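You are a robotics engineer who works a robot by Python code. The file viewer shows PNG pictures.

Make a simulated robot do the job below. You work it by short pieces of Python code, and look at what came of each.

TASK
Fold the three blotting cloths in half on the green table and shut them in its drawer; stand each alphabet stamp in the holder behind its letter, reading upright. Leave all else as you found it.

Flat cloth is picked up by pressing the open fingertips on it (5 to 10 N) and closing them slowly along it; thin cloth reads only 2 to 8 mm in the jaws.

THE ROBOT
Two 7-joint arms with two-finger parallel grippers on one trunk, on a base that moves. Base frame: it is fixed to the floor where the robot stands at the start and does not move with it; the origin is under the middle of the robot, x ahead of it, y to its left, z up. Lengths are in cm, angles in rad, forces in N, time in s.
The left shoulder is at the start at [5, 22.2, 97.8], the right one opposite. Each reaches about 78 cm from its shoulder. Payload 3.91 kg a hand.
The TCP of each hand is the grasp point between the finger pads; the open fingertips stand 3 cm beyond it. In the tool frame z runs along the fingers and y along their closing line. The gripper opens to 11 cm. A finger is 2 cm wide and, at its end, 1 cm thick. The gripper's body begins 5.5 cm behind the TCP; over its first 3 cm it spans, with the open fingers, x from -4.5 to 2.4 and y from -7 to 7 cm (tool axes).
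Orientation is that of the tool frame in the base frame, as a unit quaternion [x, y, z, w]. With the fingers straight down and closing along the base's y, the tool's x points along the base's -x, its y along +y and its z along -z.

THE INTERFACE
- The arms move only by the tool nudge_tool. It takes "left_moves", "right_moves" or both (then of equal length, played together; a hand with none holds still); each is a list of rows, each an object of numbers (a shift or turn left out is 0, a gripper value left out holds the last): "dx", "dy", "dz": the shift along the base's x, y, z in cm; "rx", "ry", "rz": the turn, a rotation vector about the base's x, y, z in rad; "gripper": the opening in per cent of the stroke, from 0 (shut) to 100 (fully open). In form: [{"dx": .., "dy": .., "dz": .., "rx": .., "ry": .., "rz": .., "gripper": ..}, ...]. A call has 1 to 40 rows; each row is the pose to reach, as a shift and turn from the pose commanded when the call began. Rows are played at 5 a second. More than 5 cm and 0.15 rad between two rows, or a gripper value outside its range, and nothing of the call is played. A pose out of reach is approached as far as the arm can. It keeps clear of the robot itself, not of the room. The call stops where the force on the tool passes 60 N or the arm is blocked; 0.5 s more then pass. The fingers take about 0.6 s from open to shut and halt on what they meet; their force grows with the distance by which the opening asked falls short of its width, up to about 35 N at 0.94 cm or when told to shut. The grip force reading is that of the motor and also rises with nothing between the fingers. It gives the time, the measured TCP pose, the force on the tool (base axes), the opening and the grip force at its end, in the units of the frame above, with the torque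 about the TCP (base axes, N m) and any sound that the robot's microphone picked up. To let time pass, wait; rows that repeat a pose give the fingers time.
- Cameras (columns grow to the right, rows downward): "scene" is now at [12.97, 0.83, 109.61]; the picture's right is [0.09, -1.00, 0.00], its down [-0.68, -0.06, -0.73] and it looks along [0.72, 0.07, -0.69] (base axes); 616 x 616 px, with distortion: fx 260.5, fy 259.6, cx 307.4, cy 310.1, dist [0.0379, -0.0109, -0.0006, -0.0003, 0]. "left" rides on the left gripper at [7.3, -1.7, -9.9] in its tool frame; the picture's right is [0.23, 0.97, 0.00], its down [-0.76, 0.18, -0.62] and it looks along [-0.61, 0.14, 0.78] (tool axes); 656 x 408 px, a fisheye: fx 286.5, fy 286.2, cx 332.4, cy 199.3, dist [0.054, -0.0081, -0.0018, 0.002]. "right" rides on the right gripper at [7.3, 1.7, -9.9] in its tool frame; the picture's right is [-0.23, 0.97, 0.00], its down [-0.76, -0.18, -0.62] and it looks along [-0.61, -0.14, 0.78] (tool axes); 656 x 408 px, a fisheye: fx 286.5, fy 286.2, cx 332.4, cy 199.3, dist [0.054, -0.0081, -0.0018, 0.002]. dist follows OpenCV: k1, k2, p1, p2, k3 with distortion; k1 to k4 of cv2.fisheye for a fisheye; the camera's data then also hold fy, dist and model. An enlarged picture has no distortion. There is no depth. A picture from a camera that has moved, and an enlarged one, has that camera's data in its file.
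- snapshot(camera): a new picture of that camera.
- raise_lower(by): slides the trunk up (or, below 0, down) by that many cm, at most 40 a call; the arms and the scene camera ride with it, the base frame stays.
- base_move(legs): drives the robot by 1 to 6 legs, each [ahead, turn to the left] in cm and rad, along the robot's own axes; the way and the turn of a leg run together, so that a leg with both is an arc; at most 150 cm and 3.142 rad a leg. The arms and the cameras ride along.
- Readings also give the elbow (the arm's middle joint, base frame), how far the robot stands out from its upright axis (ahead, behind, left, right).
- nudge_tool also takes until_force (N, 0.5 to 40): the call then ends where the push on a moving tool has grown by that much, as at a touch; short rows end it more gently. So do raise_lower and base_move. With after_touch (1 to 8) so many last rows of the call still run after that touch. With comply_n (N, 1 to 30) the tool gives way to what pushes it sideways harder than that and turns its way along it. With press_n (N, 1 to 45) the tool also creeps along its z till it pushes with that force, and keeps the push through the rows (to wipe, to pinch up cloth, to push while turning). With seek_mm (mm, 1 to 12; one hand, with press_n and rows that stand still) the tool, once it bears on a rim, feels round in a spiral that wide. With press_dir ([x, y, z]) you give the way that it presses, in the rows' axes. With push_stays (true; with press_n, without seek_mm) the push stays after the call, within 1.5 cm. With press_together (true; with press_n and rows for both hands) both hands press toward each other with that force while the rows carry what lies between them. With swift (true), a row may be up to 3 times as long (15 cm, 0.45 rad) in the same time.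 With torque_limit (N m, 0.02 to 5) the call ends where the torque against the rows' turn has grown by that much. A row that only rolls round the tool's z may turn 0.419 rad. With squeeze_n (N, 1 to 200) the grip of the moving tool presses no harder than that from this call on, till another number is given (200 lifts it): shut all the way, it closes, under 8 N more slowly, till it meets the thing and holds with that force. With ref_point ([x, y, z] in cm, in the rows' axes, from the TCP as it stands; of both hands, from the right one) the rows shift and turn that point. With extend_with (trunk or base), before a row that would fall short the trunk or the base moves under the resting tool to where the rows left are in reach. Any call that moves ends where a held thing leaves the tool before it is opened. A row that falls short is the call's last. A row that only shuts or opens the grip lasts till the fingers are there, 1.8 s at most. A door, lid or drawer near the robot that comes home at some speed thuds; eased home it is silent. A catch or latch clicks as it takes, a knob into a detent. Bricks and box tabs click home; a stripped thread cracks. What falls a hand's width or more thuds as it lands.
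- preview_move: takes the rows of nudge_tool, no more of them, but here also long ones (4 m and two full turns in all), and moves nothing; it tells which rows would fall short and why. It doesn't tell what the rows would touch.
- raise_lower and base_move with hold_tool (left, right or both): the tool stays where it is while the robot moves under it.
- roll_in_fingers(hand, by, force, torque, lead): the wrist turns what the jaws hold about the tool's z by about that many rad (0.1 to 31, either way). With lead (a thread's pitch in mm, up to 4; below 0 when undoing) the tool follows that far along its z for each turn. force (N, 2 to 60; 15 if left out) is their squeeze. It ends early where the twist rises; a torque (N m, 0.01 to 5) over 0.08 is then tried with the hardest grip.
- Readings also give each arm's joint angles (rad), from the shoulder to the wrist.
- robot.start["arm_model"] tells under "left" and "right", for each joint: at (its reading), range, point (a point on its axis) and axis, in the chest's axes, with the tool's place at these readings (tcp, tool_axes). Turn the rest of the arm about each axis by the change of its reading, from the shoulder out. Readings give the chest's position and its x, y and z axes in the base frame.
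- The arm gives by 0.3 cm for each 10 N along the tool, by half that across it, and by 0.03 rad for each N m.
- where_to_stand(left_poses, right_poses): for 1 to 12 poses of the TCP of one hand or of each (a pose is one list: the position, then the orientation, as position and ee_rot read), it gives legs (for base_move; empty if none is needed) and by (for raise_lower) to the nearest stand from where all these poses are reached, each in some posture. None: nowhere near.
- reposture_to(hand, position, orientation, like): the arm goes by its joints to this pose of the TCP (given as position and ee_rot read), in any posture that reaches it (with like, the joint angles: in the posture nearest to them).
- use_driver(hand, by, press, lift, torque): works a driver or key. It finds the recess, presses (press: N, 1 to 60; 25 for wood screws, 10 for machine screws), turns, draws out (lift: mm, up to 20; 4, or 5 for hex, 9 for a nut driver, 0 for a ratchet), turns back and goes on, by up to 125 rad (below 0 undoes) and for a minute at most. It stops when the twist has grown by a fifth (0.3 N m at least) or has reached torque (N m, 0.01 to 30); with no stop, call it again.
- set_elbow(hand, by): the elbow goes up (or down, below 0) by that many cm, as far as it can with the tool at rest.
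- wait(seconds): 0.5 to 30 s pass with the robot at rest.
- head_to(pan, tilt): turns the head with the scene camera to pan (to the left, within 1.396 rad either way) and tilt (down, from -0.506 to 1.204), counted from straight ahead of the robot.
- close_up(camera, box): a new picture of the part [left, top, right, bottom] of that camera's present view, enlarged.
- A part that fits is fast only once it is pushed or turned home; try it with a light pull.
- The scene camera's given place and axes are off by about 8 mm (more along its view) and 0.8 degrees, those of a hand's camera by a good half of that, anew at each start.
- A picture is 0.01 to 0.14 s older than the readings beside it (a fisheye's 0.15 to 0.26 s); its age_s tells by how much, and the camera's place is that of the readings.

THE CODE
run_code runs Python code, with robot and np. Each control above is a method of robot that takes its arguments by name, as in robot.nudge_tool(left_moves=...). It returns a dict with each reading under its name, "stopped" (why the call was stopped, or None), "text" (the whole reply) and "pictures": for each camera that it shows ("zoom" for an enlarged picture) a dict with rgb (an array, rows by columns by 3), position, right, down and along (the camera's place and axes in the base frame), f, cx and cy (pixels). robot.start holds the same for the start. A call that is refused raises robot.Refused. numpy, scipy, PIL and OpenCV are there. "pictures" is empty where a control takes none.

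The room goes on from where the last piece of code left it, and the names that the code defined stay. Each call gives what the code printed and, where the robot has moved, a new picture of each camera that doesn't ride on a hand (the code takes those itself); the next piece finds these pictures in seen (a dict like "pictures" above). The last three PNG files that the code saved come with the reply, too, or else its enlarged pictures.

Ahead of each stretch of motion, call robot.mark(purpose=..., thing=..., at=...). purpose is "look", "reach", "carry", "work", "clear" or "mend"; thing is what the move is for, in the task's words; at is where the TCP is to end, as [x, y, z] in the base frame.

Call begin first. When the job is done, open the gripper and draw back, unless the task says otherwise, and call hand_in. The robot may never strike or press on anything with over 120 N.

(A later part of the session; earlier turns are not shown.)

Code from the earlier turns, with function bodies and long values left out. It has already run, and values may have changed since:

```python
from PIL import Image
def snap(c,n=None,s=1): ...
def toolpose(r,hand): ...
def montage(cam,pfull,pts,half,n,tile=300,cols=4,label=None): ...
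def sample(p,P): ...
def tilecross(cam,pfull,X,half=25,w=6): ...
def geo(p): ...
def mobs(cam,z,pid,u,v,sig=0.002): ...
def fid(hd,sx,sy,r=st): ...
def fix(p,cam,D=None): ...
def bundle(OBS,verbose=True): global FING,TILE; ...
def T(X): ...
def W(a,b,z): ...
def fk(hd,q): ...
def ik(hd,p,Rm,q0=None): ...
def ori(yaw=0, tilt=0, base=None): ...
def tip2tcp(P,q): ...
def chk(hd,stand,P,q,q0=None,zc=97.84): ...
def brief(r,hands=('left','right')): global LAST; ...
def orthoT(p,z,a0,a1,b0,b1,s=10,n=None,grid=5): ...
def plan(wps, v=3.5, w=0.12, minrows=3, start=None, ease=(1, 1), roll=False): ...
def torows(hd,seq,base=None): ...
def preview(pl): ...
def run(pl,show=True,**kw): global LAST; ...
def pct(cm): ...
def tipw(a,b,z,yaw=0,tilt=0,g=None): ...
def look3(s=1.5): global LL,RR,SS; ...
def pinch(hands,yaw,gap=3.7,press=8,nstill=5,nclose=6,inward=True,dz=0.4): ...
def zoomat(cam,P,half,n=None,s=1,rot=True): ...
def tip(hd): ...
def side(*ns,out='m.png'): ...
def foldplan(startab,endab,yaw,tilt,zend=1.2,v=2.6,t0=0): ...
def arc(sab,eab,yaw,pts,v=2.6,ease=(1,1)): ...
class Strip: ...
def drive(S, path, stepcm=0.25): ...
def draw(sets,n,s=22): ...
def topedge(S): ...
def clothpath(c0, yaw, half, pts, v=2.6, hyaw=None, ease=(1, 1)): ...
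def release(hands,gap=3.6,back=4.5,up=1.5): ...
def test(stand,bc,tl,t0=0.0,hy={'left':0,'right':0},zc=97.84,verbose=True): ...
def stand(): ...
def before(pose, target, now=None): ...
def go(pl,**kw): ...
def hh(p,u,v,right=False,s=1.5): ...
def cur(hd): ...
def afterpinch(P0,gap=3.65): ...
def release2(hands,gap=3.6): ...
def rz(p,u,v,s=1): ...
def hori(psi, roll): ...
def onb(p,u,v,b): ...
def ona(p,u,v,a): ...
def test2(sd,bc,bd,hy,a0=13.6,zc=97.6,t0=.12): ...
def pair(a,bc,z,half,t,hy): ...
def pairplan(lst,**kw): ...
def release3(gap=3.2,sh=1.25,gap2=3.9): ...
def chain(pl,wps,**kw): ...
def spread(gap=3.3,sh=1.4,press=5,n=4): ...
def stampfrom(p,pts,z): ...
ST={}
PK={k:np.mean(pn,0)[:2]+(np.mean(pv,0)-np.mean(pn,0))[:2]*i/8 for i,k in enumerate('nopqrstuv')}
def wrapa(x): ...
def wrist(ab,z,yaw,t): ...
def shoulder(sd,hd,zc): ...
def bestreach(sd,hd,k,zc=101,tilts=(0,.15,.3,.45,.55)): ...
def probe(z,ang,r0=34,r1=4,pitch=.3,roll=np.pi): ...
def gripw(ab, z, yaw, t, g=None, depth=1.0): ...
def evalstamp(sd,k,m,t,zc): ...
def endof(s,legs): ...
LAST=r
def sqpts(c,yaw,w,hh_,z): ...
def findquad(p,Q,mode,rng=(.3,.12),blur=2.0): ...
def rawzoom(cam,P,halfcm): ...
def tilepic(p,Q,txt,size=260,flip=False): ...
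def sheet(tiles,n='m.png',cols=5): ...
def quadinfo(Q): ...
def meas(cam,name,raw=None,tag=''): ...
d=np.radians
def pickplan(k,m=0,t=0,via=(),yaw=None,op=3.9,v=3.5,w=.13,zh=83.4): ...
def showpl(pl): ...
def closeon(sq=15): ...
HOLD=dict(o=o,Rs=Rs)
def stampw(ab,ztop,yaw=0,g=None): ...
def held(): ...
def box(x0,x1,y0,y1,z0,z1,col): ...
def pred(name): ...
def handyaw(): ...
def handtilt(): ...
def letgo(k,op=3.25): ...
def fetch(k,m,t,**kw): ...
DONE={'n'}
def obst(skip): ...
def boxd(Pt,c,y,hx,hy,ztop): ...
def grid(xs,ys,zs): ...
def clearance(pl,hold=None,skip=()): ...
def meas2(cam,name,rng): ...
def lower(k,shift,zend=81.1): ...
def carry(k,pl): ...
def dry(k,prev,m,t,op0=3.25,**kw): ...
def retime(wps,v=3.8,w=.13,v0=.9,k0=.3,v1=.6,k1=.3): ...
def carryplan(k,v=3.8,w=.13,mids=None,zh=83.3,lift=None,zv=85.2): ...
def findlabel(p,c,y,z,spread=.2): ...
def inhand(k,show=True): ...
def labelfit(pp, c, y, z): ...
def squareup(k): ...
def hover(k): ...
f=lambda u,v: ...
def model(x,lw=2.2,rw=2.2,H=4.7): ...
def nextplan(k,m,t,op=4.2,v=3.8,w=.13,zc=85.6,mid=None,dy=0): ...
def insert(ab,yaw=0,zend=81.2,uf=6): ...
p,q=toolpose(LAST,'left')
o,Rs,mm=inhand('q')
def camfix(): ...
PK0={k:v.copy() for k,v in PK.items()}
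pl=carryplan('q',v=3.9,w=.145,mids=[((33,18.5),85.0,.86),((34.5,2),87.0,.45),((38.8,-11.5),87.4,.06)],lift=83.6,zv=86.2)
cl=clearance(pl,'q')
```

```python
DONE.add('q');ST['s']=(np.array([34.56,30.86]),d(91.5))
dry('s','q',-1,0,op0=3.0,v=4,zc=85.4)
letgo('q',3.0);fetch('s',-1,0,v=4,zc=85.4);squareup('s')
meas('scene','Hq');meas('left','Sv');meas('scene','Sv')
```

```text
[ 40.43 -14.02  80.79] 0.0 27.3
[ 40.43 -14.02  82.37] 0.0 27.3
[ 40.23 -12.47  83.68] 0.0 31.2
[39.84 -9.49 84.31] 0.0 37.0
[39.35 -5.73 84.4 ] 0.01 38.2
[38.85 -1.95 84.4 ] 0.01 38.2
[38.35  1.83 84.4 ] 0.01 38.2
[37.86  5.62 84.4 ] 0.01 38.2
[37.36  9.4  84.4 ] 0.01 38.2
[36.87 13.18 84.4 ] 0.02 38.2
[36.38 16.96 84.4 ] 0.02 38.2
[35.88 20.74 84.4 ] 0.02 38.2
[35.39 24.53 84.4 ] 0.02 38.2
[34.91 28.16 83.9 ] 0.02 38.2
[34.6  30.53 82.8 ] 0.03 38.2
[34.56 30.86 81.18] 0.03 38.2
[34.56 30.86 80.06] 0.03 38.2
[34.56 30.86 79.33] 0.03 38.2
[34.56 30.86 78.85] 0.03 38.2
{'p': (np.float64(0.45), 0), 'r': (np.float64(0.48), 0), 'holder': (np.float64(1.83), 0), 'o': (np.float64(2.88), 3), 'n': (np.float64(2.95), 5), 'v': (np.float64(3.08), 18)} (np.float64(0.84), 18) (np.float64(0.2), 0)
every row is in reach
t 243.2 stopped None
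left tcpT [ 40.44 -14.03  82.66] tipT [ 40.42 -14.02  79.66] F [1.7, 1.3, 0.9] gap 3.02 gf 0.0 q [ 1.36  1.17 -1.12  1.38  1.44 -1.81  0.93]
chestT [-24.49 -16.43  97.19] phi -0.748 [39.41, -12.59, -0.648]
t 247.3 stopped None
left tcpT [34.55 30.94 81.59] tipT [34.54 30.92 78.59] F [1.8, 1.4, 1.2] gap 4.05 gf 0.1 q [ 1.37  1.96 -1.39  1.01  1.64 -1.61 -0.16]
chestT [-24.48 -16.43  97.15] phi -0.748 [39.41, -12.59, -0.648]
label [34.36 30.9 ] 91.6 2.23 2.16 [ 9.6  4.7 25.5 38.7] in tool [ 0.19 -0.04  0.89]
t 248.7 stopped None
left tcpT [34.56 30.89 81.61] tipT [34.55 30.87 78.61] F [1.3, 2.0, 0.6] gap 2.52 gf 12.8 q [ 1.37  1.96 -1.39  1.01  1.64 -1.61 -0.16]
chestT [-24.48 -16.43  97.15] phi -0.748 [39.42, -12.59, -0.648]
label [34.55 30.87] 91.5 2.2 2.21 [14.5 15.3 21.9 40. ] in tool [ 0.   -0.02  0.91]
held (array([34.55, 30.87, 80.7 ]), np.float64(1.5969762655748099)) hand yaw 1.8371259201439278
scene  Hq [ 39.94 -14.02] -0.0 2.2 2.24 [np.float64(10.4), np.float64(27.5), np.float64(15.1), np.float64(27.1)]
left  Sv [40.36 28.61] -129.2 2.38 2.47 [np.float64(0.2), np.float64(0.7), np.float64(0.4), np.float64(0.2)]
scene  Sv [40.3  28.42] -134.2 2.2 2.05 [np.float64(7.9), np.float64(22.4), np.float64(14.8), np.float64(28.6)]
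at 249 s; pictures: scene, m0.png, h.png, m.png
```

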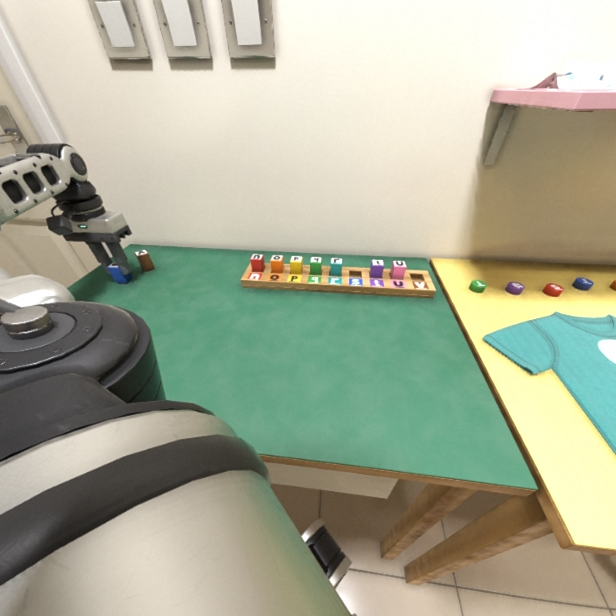

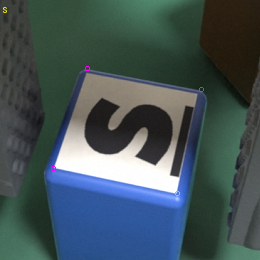

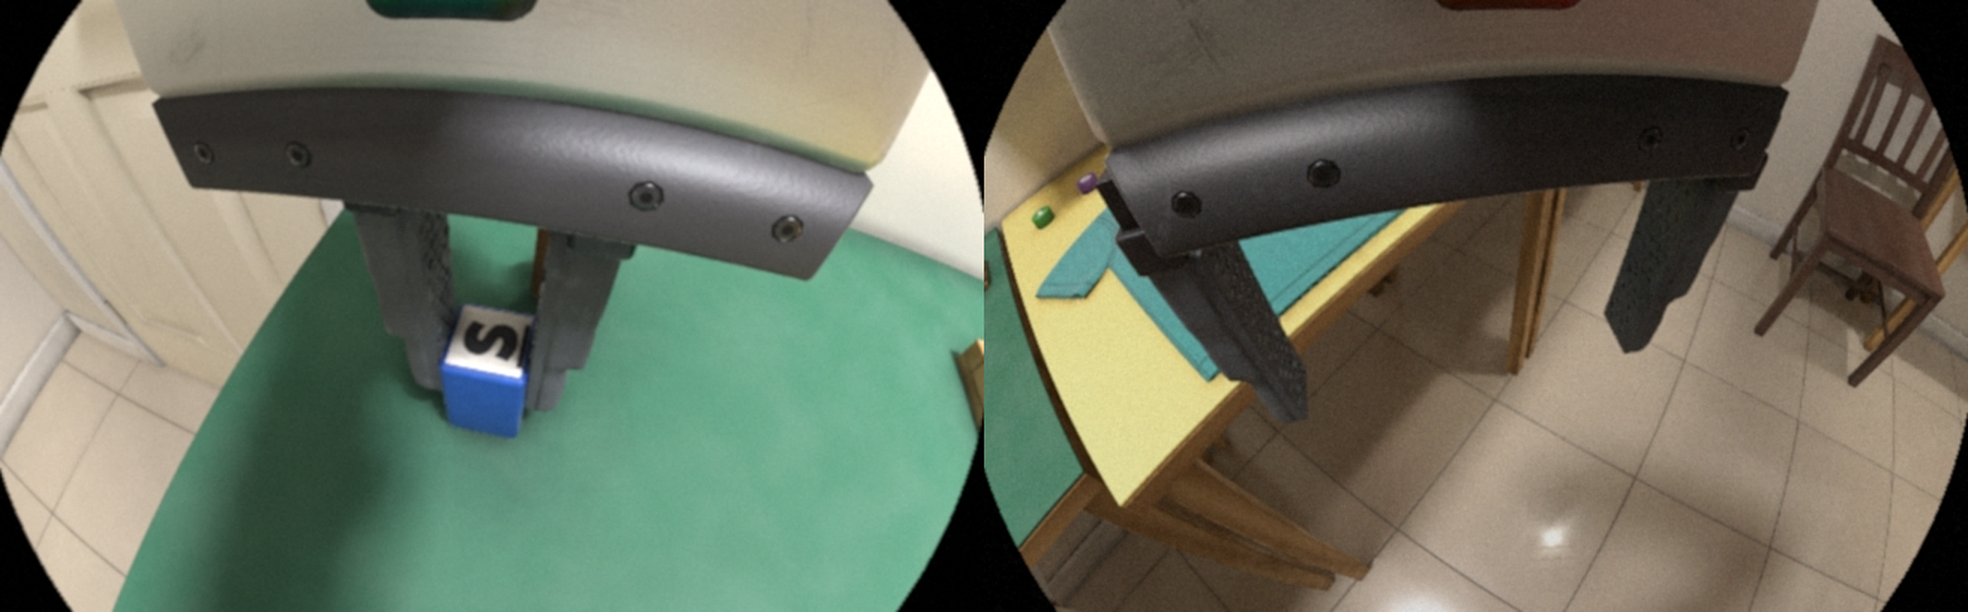

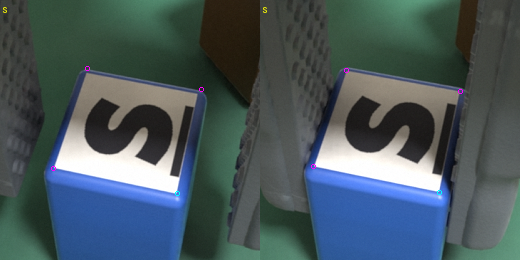

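```python
PK['s']=PK0['s']+[-.1,.05]
pl=carryplan('s',v=3.9,w=.13,mids=[((34.3,24),85.4,.88),((35,2),87.0,.5),((38.4,-19.5),87.5,.05)],lift=83.8,zv=86.0);PK['s']=PK0['s'];showpl(pl);cl=clearance(pl,'s');print(cl)
assert min(v[0] for k,v in cl.items() if k!='holder')>.8
sh=carry('s',pl)
z2=zoomat('scene',W(*PK['s'],80),30,'z2.png',1.5)
```

```text
[34.55 30.87 79.78] 0.03 0.0
[34.53 30.32 81.39] 0.01 0.0
[34.43 28.13 82.57] -0.06 0.0
[34.3  24.64 83.23] -0.14 0.0
[34.32 20.91 83.68] -0.25 0.0
[34.38 17.18 84.04] -0.35 0.0
[34.49 13.44 84.33] -0.45 0.0
[34.63  9.7  84.57] -0.56 0.0
[34.8   5.96 84.75] -0.66 0.0
[34.99  2.21 84.9 ] -0.76 0.0
[35.26 -1.53 85.03] -0.89 0.0
[35.66 -5.25 85.15] -1.01 0.0
[36.18 -8.97 85.25] -1.13 0.0
[ 36.83 -12.66  85.34] -1.25 0.0
[ 37.61 -16.31  85.39] -1.38 0.0
[ 38.51 -19.83  85.4 ] -1.5 0.0
[ 39.85 -22.83  84.46] -1.55 0.0
[ 40.05 -23.21  82.77] -1.57 0.0
[ 40.05 -23.21  81.87] -1.57 0.0
[ 40.05 -23.21  81.43] -1.57 0.0
[ 40.05 -23.21  81.21] -1.57 0.0
{'holder': (np.float64(0.5), 20), 'r': (np.float64(0.87), 16), 'q': (np.float64(1.31), 14), 'p': (np.float64(1.49), 13), 'o': (np.float64(1.83), 11), 'n': (np.float64(2.09), 10), 't': (np.float64(2.14), 20), 'v': (np.float64(2.92), 2)}
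t 253.2 stopped None
left tcpT [ 40.12 -23.24  84.19] tipT [ 40.11 -23.25  81.19] F [1.2, 0.0, 1.1] gap 2.52 gf 12.6 q [ 1.49  0.92 -1.22  1.22  1.43 -1.83 -0.55]
chestT [-24.48 -16.43  97.05] phi -0.748 [39.41, -12.59, -0.648]
Lr off [-0.12  0.17] yaw 0.0 2.99 2.57 True
Ls off [-0.13  0.18] yaw -0.0 3.0 2.57 True
Lt off [-0.06  0.19] yaw -0.4 2.99 2.64 True
Lu off [-0.19  0.13] yaw -4.0 3.14 2.84 False
held [ 40.1  -23.24  83.28] 0.09 seen [ 40.04 -23.14] 0.09 2.31 2.22
n 3 scale 0.9899 off [-0.12  0.1 ] shift [-0.03 -0.02] by pose [-0.08  0.08] pose-plan [-0.04  0.03]
at 253 s; pictures: scene, z.png, m.png, z2.png
```

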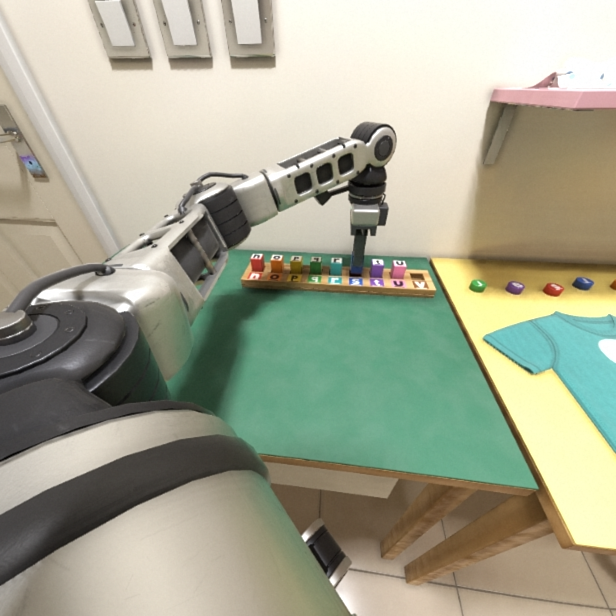

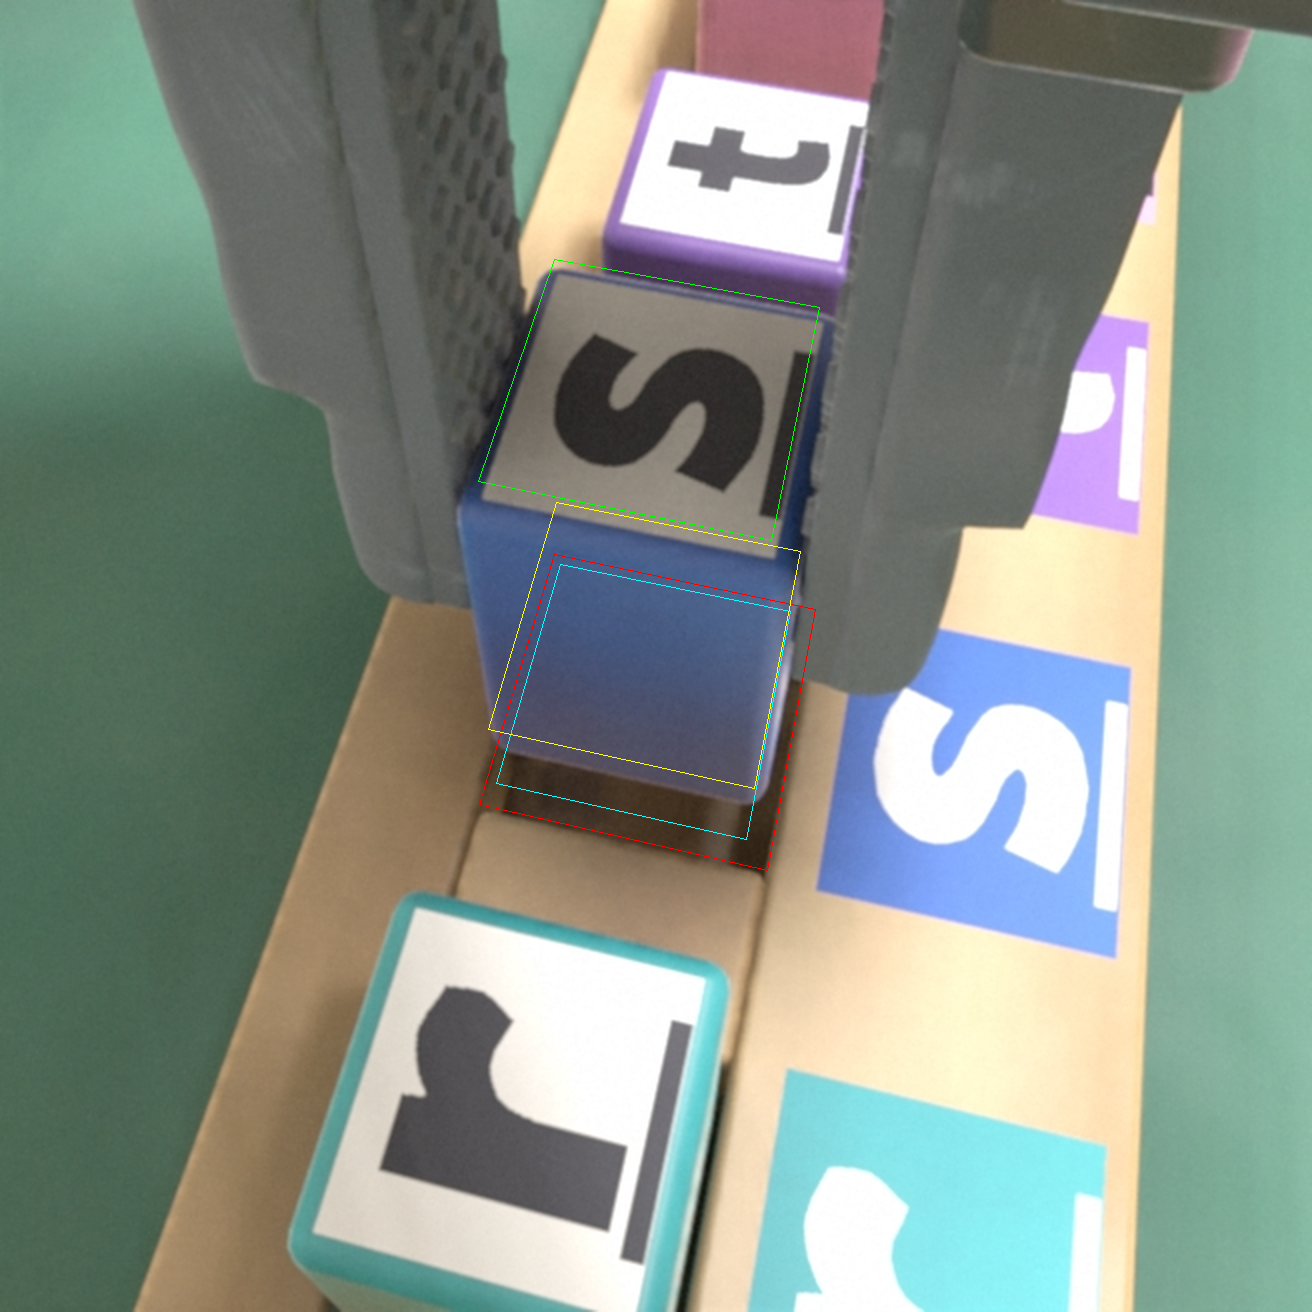

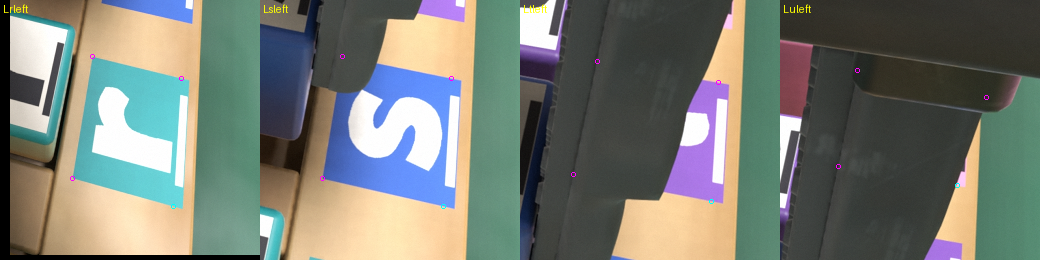

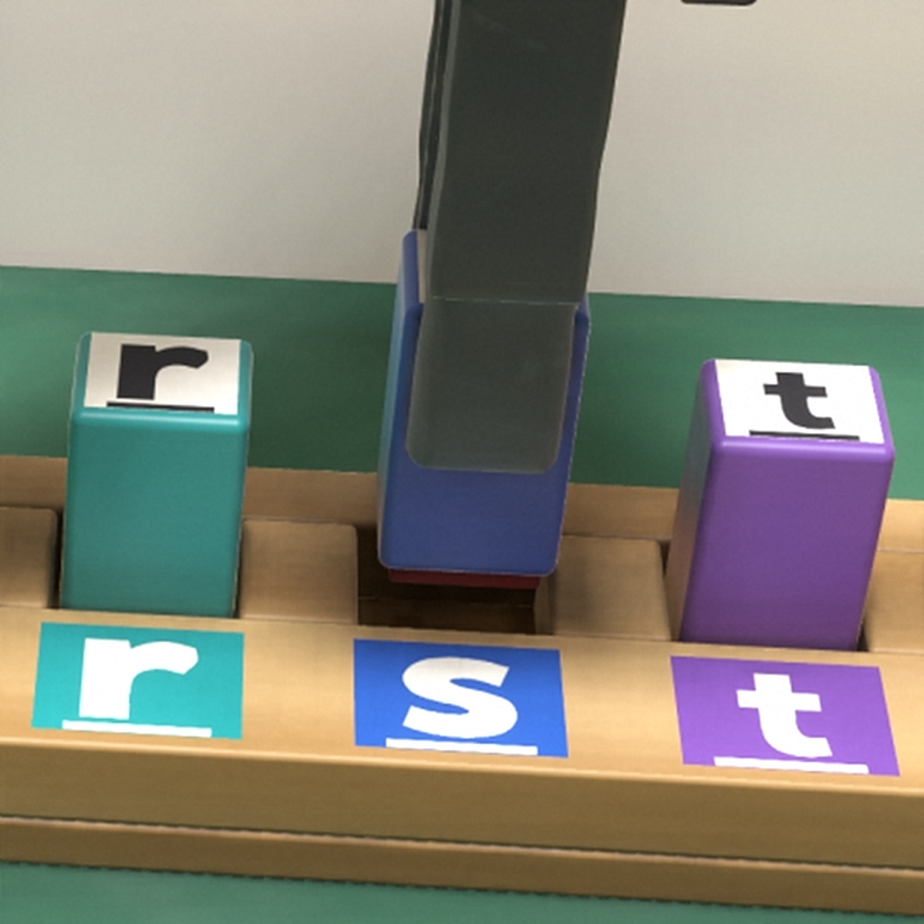

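```python
r=lower('s',(-.04,.07),zend=81.2)
```

```text
t 254.7 stopped None
left tcpT [ 40.05 -23.19  82.37] tipT [ 40.04 -23.18  79.37] F [1.1, 1.1, 4.5] gap 2.52 gf 12.6 q [ 1.45  0.92 -1.22  1.23  1.42 -1.79 -0.54]
chestT [-24.52 -16.42  97.06] phi -0.747 [39.41, -12.59, -0.648]
held (array([ 40.03, -23.19,  81.46]), np.float64(0.0015418770823987238))
at 255 s; pictures: scene, h.png, z.png, z2.png
```

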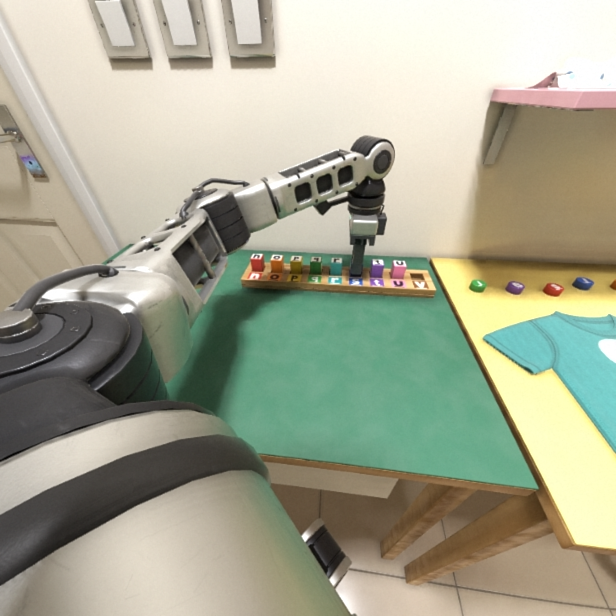

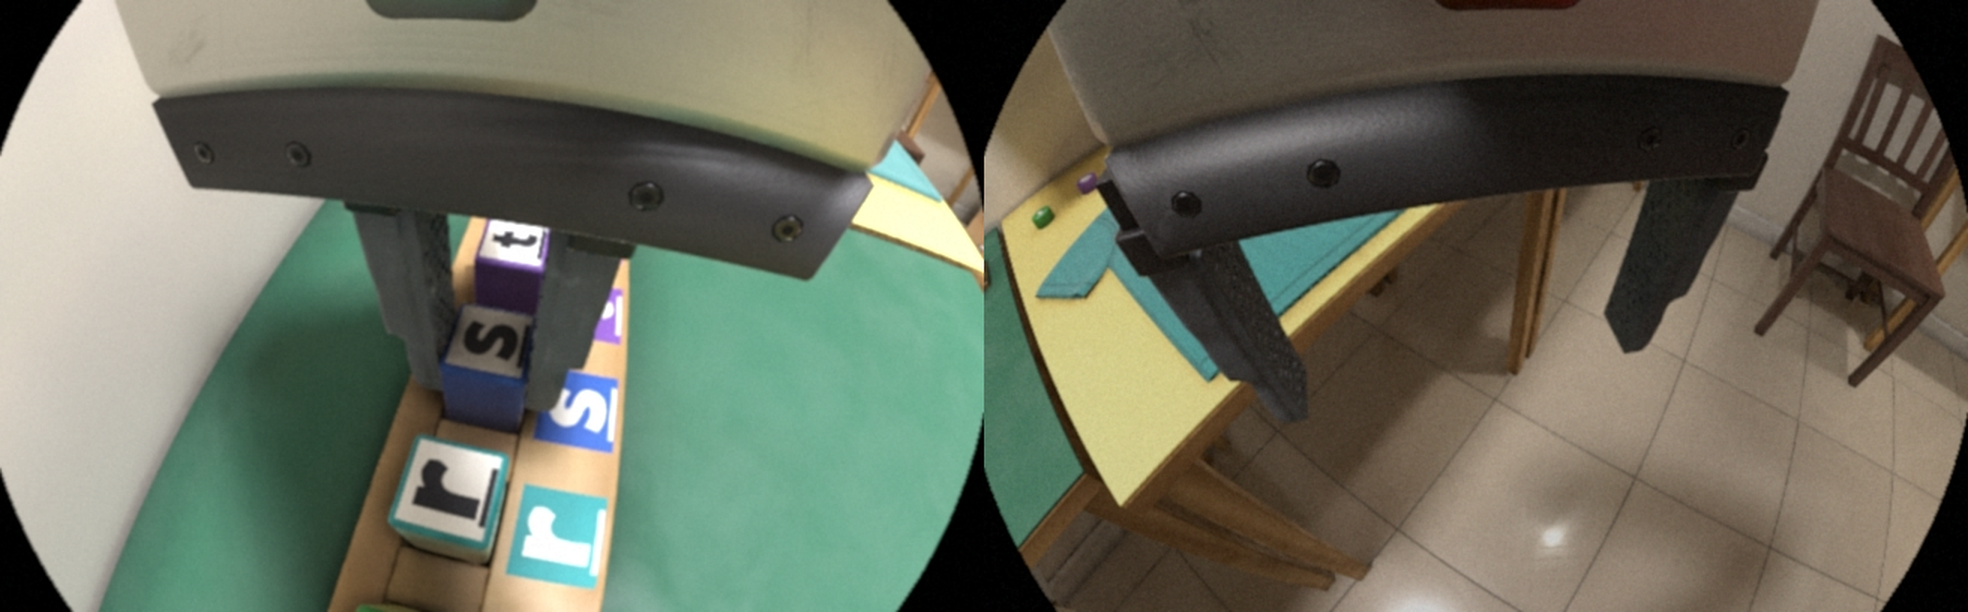

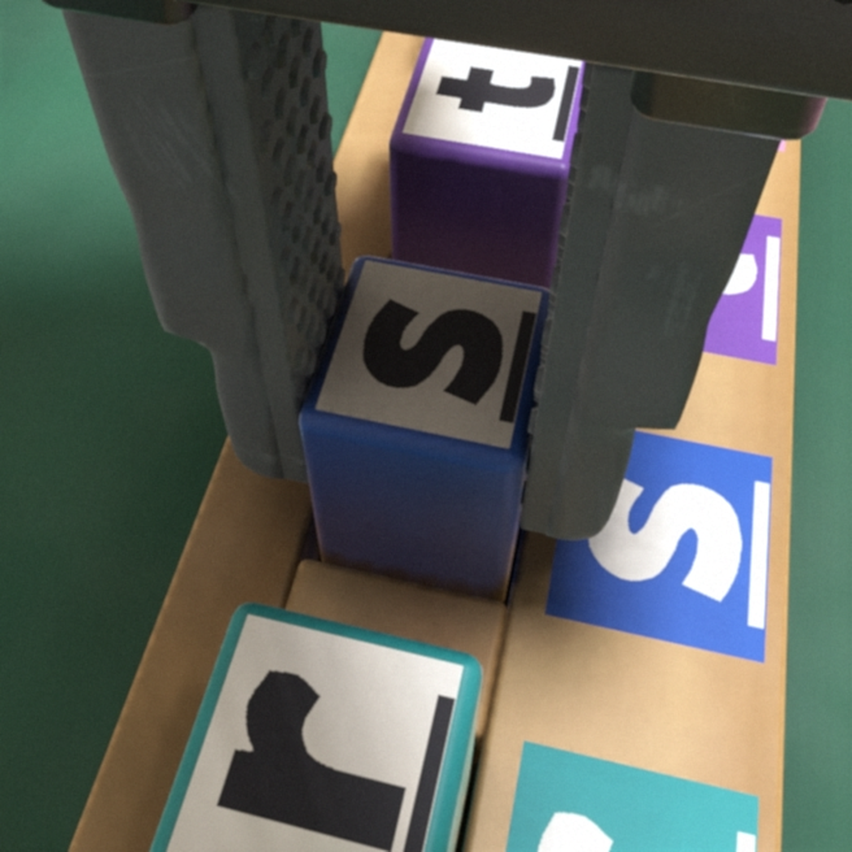

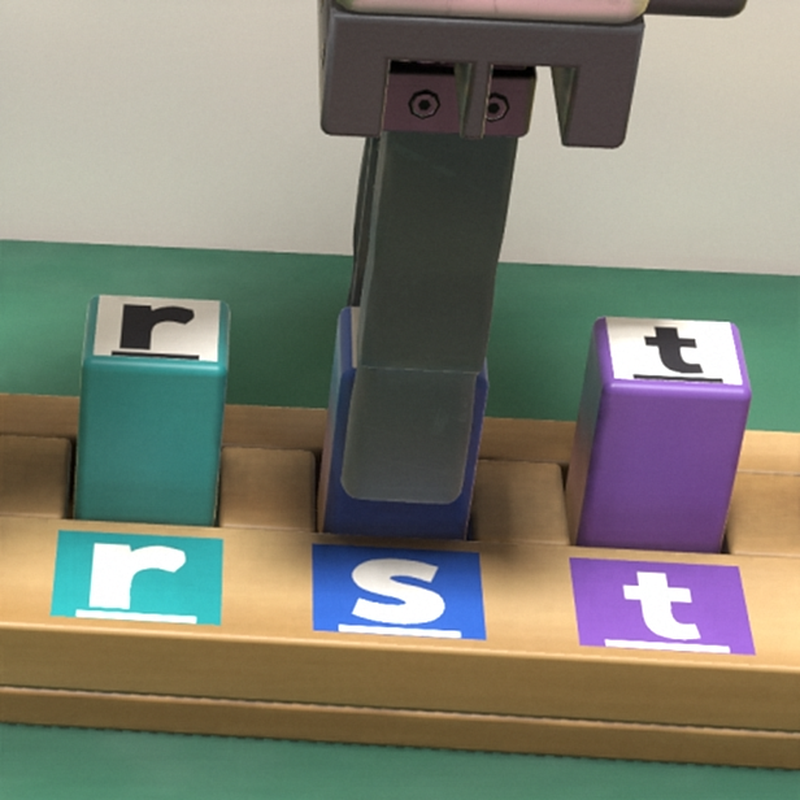

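```python
DONE.add('s');ST['v']=(np.array([40.55,28.62]),d(-134.2))
dry('v','s',0,0,v=4,zc=85.4)
pl=nextplan('v',0,0,v=4,zc=85.4);assert clearance(pl).get('wall',(9,))[0]>1.5
letgo('s');
pl=nextplan('v',0,0,v=4,zc=85.4)
robot.mark(purpose='reach',thing='alphabet stamp v',at=[float(x) for x in pl['left'][-1][0]])
r=go(pl);assert not r['stopped']
p,q=toolpose(LAST,'left');ST['v']=(T(p+q.apply([.25,-.12,1.2]))[:2],d(-134.2))
o,Rs,mm=inhand('v');mm['tile'].save('m0.png');assert abs(o[1])<.5 and abs(o[0])<.7
r=closeon();o,Rs,mm=inhand('v');HOLD.update(o=o,Rs=Rs);squareup('v');camfix();sheet([Image.open('m0.png'),mm['tile']]);meas('scene','Hs')
```

```text
[ 40.04 -23.18  80.55] -1.57 29.5
[ 40.04 -23.18  82.22] -1.57 29.5
[ 40.06 -21.44  83.62] -1.6 33.0
[ 40.09 -18.2   84.34] -1.64 37.7
[ 40.13 -14.25  84.4 ] -1.7 38.2
[ 40.17 -10.29  84.4 ] -1.76 38.2
[40.2  -6.34 84.4 ] -1.82 38.2
[40.24 -2.38 84.4 ] -1.89 38.2
[40.28  1.58 84.4 ] -1.95 38.2
[40.32  5.54 84.4 ] -2.01 38.2
[40.36  9.5  84.4 ] -2.07 38.2
[40.4  13.46 84.4 ] -2.13 38.2
[40.44 17.41 84.4 ] -2.2 38.2
[40.48 21.37 84.4 ] -2.26 38.2
[40.52 25.28 84.05] -2.3 38.2
[40.54 28.03 83.01] -2.33 38.2
[40.55 28.62 81.34] -2.34 38.2
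[40.55 28.62 80.13] -2.34 38.2
[40.55 28.62 79.35] -2.34 38.2
[40.55 28.62 78.85] -2.34 38.2
{'holder': (np.float64(1.55), 0), 'r': (np.float64(2.08), 2), 't': (np.float64(2.44), 0), 'n': (np.float64(2.96), 8), 'o': (np.float64(2.97), 7), 'p': (np.float64(3.0), 5), 'q': (np.float64(3.01), 4)} (np.float64(0.84), 19) (np.float64(0.27), 1)
every row is in reach
t 255.3 stopped None
left tcpT [ 40.05 -23.2   82.15] tipT [ 40.04 -23.19  79.15] F [1.7, 1.7, 2.4] gap 3.23 gf 0.1 q [ 1.45  0.92 -1.22  1.23  1.42 -1.79 -0.54]
chestT [-24.49 -16.44  97.05] phi -0.748 [39.41, -12.59, -0.648]
t 259.6 stopped None
left tcpT [40.51 28.67 81.82] tipT [40.5  28.68 78.82] F [-0.7, 0.3, 0.6] gap 4.18 gf 0.1 q [ 1.3   1.7  -1.2   0.69  1.51 -1.67 -2.6 ]
chestT [-24.48 -16.43  97.05] phi -0.748 [39.41, -12.59, -0.648]
label [40.78 29.07] -134.2 2.14 2.14 [11.4 13.7 14.7 14.7] in tool [ 0.47 -0.09  1.12]
t 260.9 stopped None
left tcpT [40.51 28.67 81.84] tipT [40.51 28.68 78.84] F [-0.5, -1.8, 1.0] gap 2.52 gf 13.3 q [ 1.3   1.7  -1.2   0.69  1.51 -1.67 -2.6 ]
chestT [-24.48 -16.43  97.05] phi -0.747 [39.41, -12.59, -0.648]
label [40.62 29.03] -134.2 2.19 2.19 [10.9 11.  11.   9.9] in tool [ 0.33 -0.18  1.14]
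cam in tool [ 7.44 -1.74 -9.81]
o [ 0.22 -0.05  1.14]
scene  Hs [ 39.82 -23.2 ] 0.1 2.21 2.23 [np.float64(12.6), np.float64(35.5), np.float64(14.3), np.float64(35.8)]
at 261 s; pictures: scene, m0.png, h.png, m.png
```

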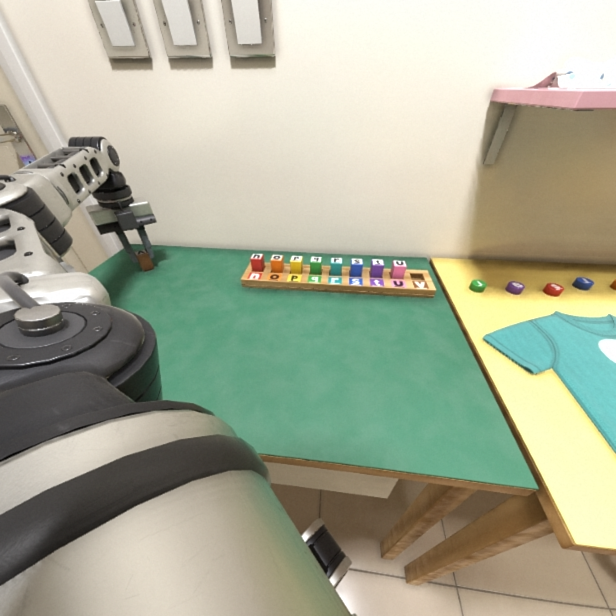

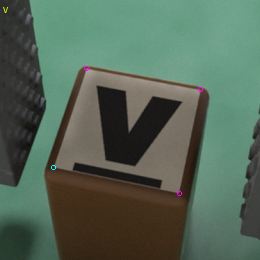

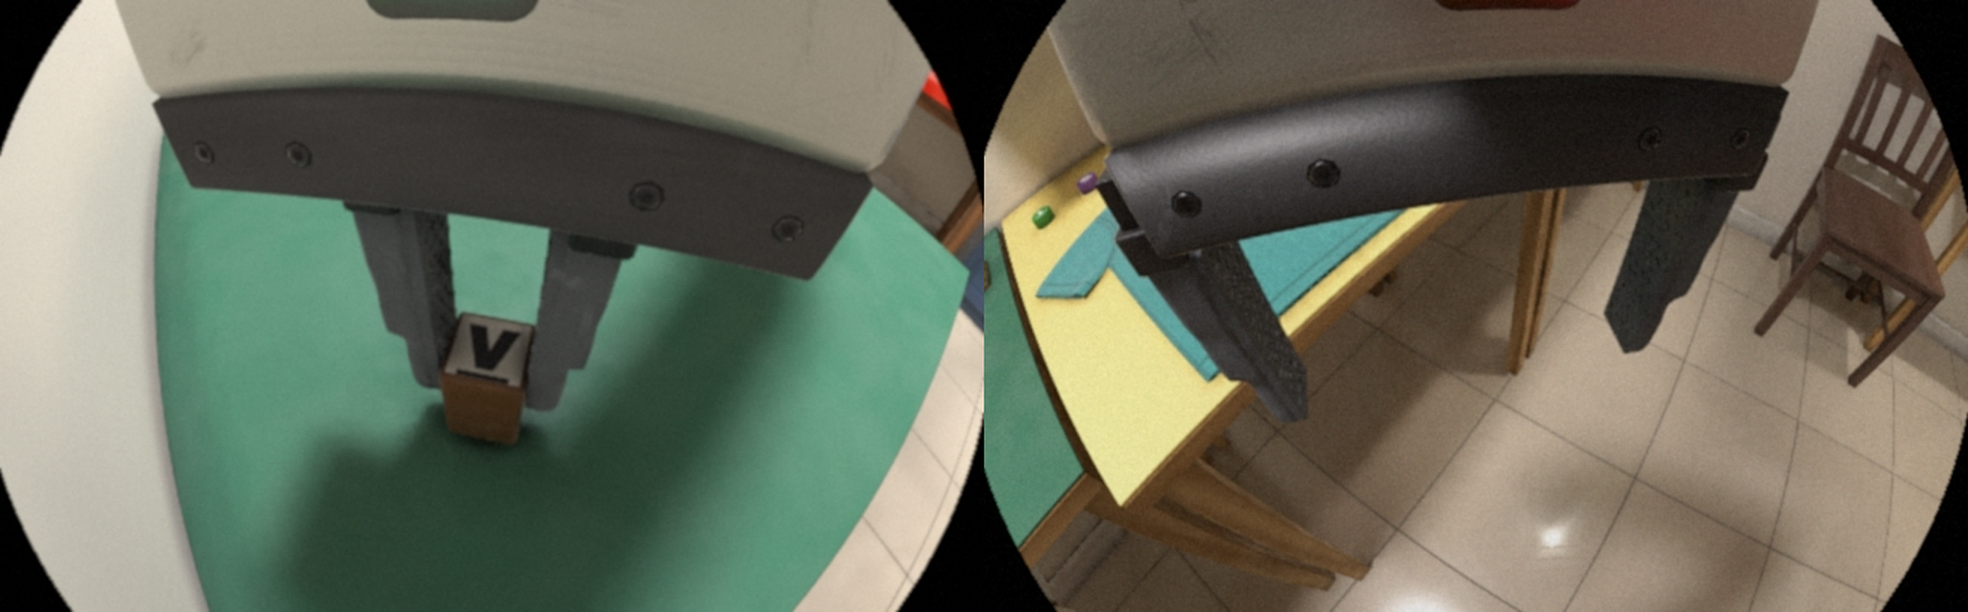

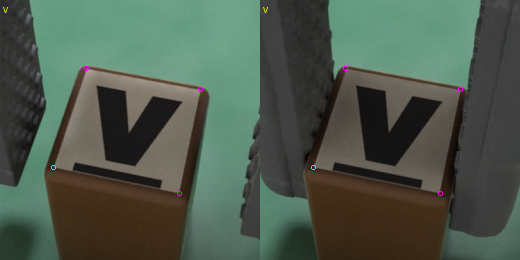

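```python
PK['v']=PK0['v']+[-.16,.06]
pl=carryplan('v',v=4,w=.14,mids=[((38.6,22),85.2,.87),((35.4,0),86.2,.52),((35.3,-24),86.2,.14),((37.0,-35.3),85.6,.01)],lift=83.6,zv=84.6);PK['v']=PK0['v'];showpl(pl);cl=clearance(pl,'v');print(cl)
assert min(v[0] for k,v in cl.items() if k!='holder')>.8
sh=carry('v',pl)
z2=zoomat('scene',W(*PK['v'],80),30,'z2.png',1.5)
```

```text
[40.51 28.68 80.04] -2.35 0.0
[40.31 27.98 81.62] -2.3 0.0
[39.61 25.72 82.68] -2.19 0.0
[38.64 22.29 83.29] -2.06 0.0
[37.94 18.83 83.59] -1.92 0.0
[37.24 15.23 83.85] -1.79 0.0
[36.59 11.53 84.05] -1.65 0.0
[36.05  7.78 84.21] -1.51 0.0
[35.68  4.02 84.3 ] -1.38 0.0
[35.51  0.31 84.34] -1.24 0.0
[35.51 -3.35 84.34] -1.1 0.0
[35.51 -6.98 84.34] -0.96 0.0
[ 35.51 -10.61  84.34] -0.83 0.0
[ 35.51 -14.25  84.34] -0.69 0.0
[ 35.52 -17.92  84.34] -0.55 0.0
[ 35.52 -21.63  84.34] -0.42 0.0
[ 35.55 -25.45  84.33] -0.29 0.0
[ 35.86 -29.35  84.22] -0.2 0.0
[ 36.53 -33.19  83.98] -0.1 0.0
[ 38.31 -36.12  83.52] -0.01 0.0
[ 40.03 -36.91  82.99] -0.0 0.0
[ 40.21 -36.98  82.12] 0.0 0.0
[ 40.21 -36.98  81.66] 0.0 0.0
[ 40.21 -36.98  81.44] 0.0 0.0
{'u': (np.float64(0.36), 19), 'holder': (np.float64(0.5), 23), 't': (np.float64(1.63), 18), 'p': (np.float64(1.75), 12), 'o': (np.float64(1.77), 11), 'q': (np.float64(1.77), 13), 'n': (np.float64(1.83), 9), 'r': (np.float64(1.83), 14), 's': (np.float64(1.94), 16)}
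Traceback (most recent call last):
  File "code139", line 3, in <module>
    assert min(v[0] for k,v in cl.items() if k!='holder')>.8
           ^^^^^^^^^^^^^^^^^^^^^^^^^^^^^^^^^^^^^^^^^^^^^^^^^
AssertionError
at 261 s; pictures: none, as the robot has not moved
```

```python
PK['v']=PK0['v']+[-.16,.06]
pl=carryplan('v',v=4,w=.14,mids=[((38.6,22),85.2,.87),((35.4,0),86.3,.52),((35.3,-24),86.6,.14),((37.0,-35.6),86.2,.01)],lift=83.6,zv=85.3);PK['v']=PK0['v'];cl=clearance(pl,'v');print(cl)
assert min(v[0] for k,v in cl.items() if k!='holder')>.8
sh=carry('v',pl)
z2=zoomat('scene',W(*PK['v'],80),30,'z2.png',1.5)
```

```text
{'u': (np.float64(0.29), 19), 'holder': (np.float64(0.5), 23), 'o': (np.float64(1.78), 11), 'p': (np.float64(1.78), 12), 't': (np.float64(1.78), 17), 'q': (np.float64(1.81), 13), 'n': (np.float64(1.83), 9), 'r': (np.float64(1.89), 14), 's': (np.float64(1.99), 16)}
Traceback (most recent call last):
  File "code140", line 3, in <module>
    assert min(v[0] for k,v in cl.items() if k!='holder')>.8
           ^^^^^^^^^^^^^^^^^^^^^^^^^^^^^^^^^^^^^^^^^^^^^^^^^
AssertionError
at 261 s; pictures: none, as the robot has not moved
```

```python
PK['v']=PK0['v']+[-.16,.06]
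pl=carryplan('v',v=4,w=.14,mids=[((38.6,22),85.2,.87),((35.4,0),86.3,.52),((34.8,-22),86.5,.16),((35.6,-34.6),86.2,.02),((37.6,-37.0),85.7,0)],lift=83.6,zv=85.0);PK['v']=PK0['v'];cl=clearance(pl,'v');print(cl)
assert min(v[0] for k,v in cl.items() if k!='holder')>.8
sh=carry('v',pl)
z2=zoomat('scene',W(*PK['v'],80),30,'z2.png',1.5)
```

```text
{'holder': (np.float64(0.5), 24), 'u': (np.float64(0.99), 24), 'n': (np.float64(1.78), 9), 'o': (np.float64(1.92), 11), 'p': (np.float64(2.06), 12), 'q': (np.float64(2.19), 13), 't': (np.float64(2.33), 18), 'r': (np.float64(2.35), 15), 's': (np.float64(2.47), 16)}
t 266.2 stopped None
left tcpT [ 40.24 -36.98  84.46] tipT [ 40.23 -36.97  81.46] F [1.3, 1.3, 0.8] gap 2.52 gf 13.3 q [ 1.61  0.39 -1.31  0.58  1.36 -1.76  0.92]
chestT [-24.48 -16.43  96.97] phi -0.748 [39.41, -12.59, -0.648]
Lt off [-0.16 -0.01] yaw -0.0 2.99 2.57 True
Lu off [-0.16  0.01] yaw -0.0 3.0 2.57 True
Lv off [-0.18  0.02] yaw 0.0 2.99 2.56 True
held [ 40.01 -37.02  83.32] -0.11 seen [ 40.01 -37.  ] -0.11 2.21 2.32
n 3 scale 0.9888 off [-0.12  0.08] shift [ 0.02 -0.  ] by pose [0.02 0.02] pose-plan [-0.14  0.06]
at 266 s; pictures: scene, z.png, m.png, z2.png
```

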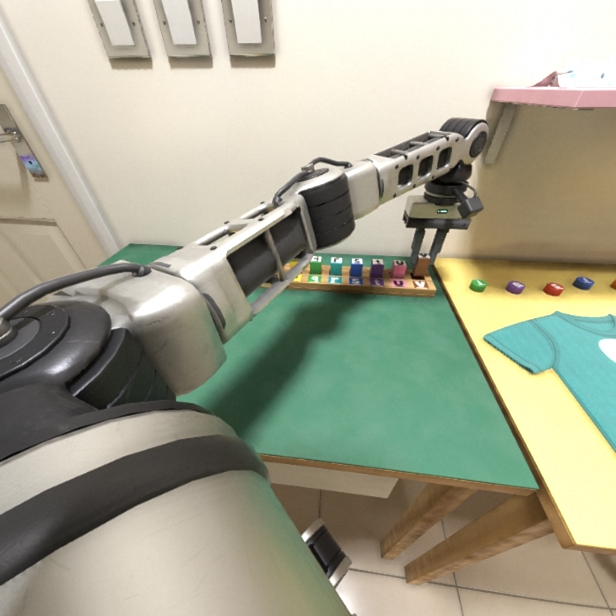

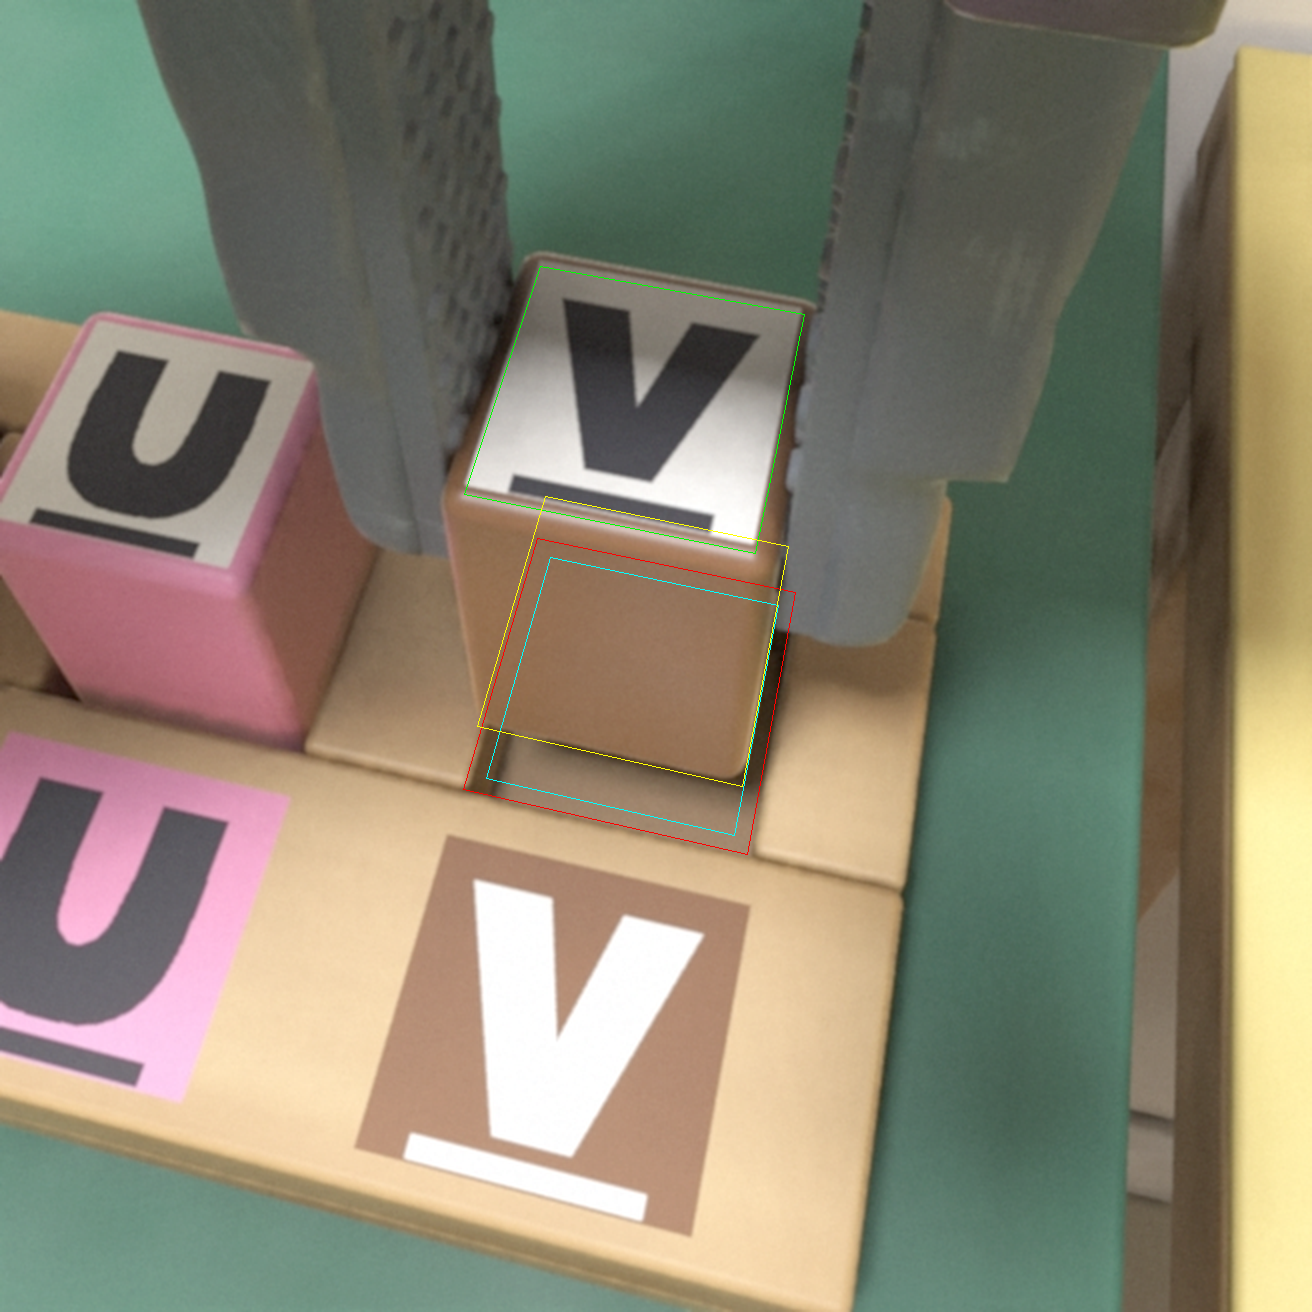

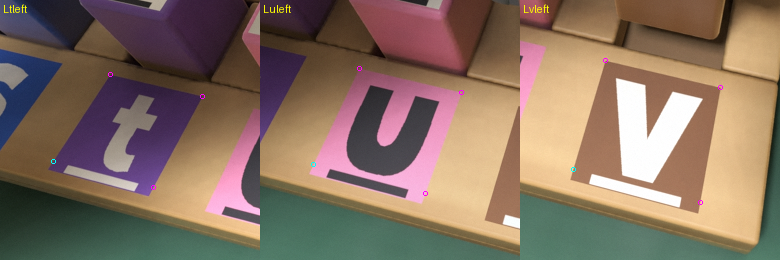

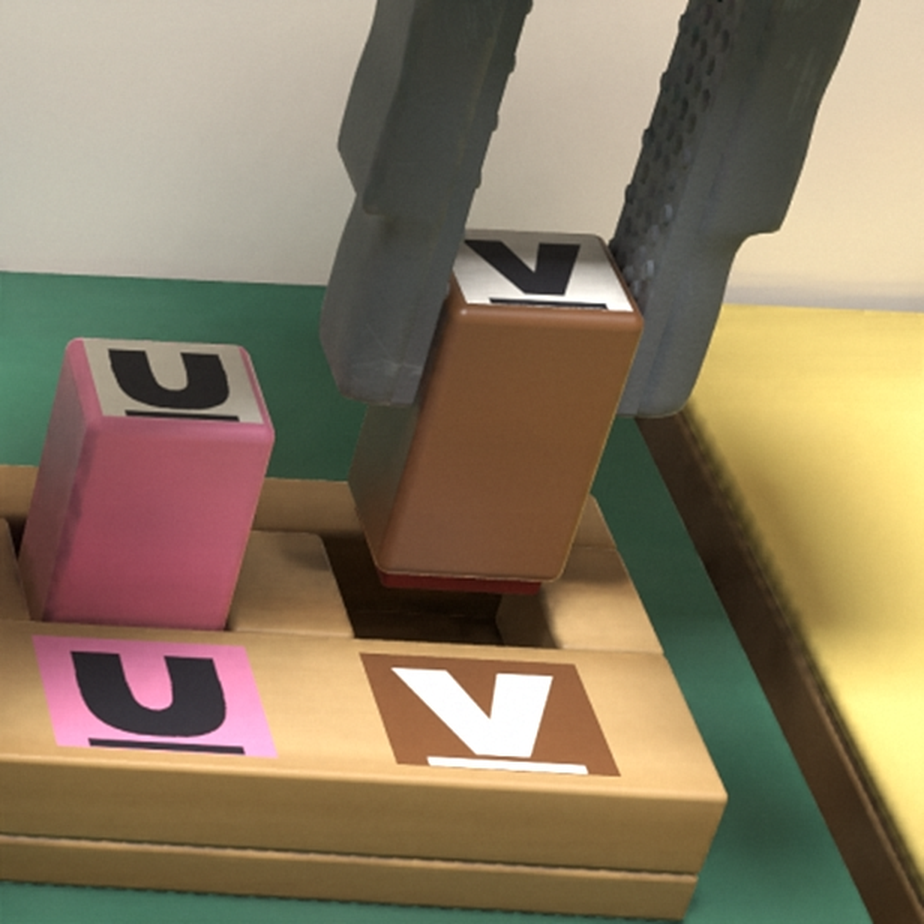

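```python
r=lower('v',(-.05,-.03),zend=81.2)
```

```text
t 267.7 stopped None
left tcpT [ 40.16 -37.03  82.59] tipT [ 40.15 -37.06  79.59] F [0.1, 0.9, 5.8] gap 2.52 gf 13.2 q [ 1.57  0.42 -1.3   0.62  1.36 -1.72  0.94]
chestT [-24.52 -16.42  96.98] phi -0.748 [39.42, -12.59, -0.648]
held (array([ 39.93, -37.09,  81.45]), np.float64(-0.001985525560359136))
at 268 s; pictures: scene, h.png, z.png, z2.png
```

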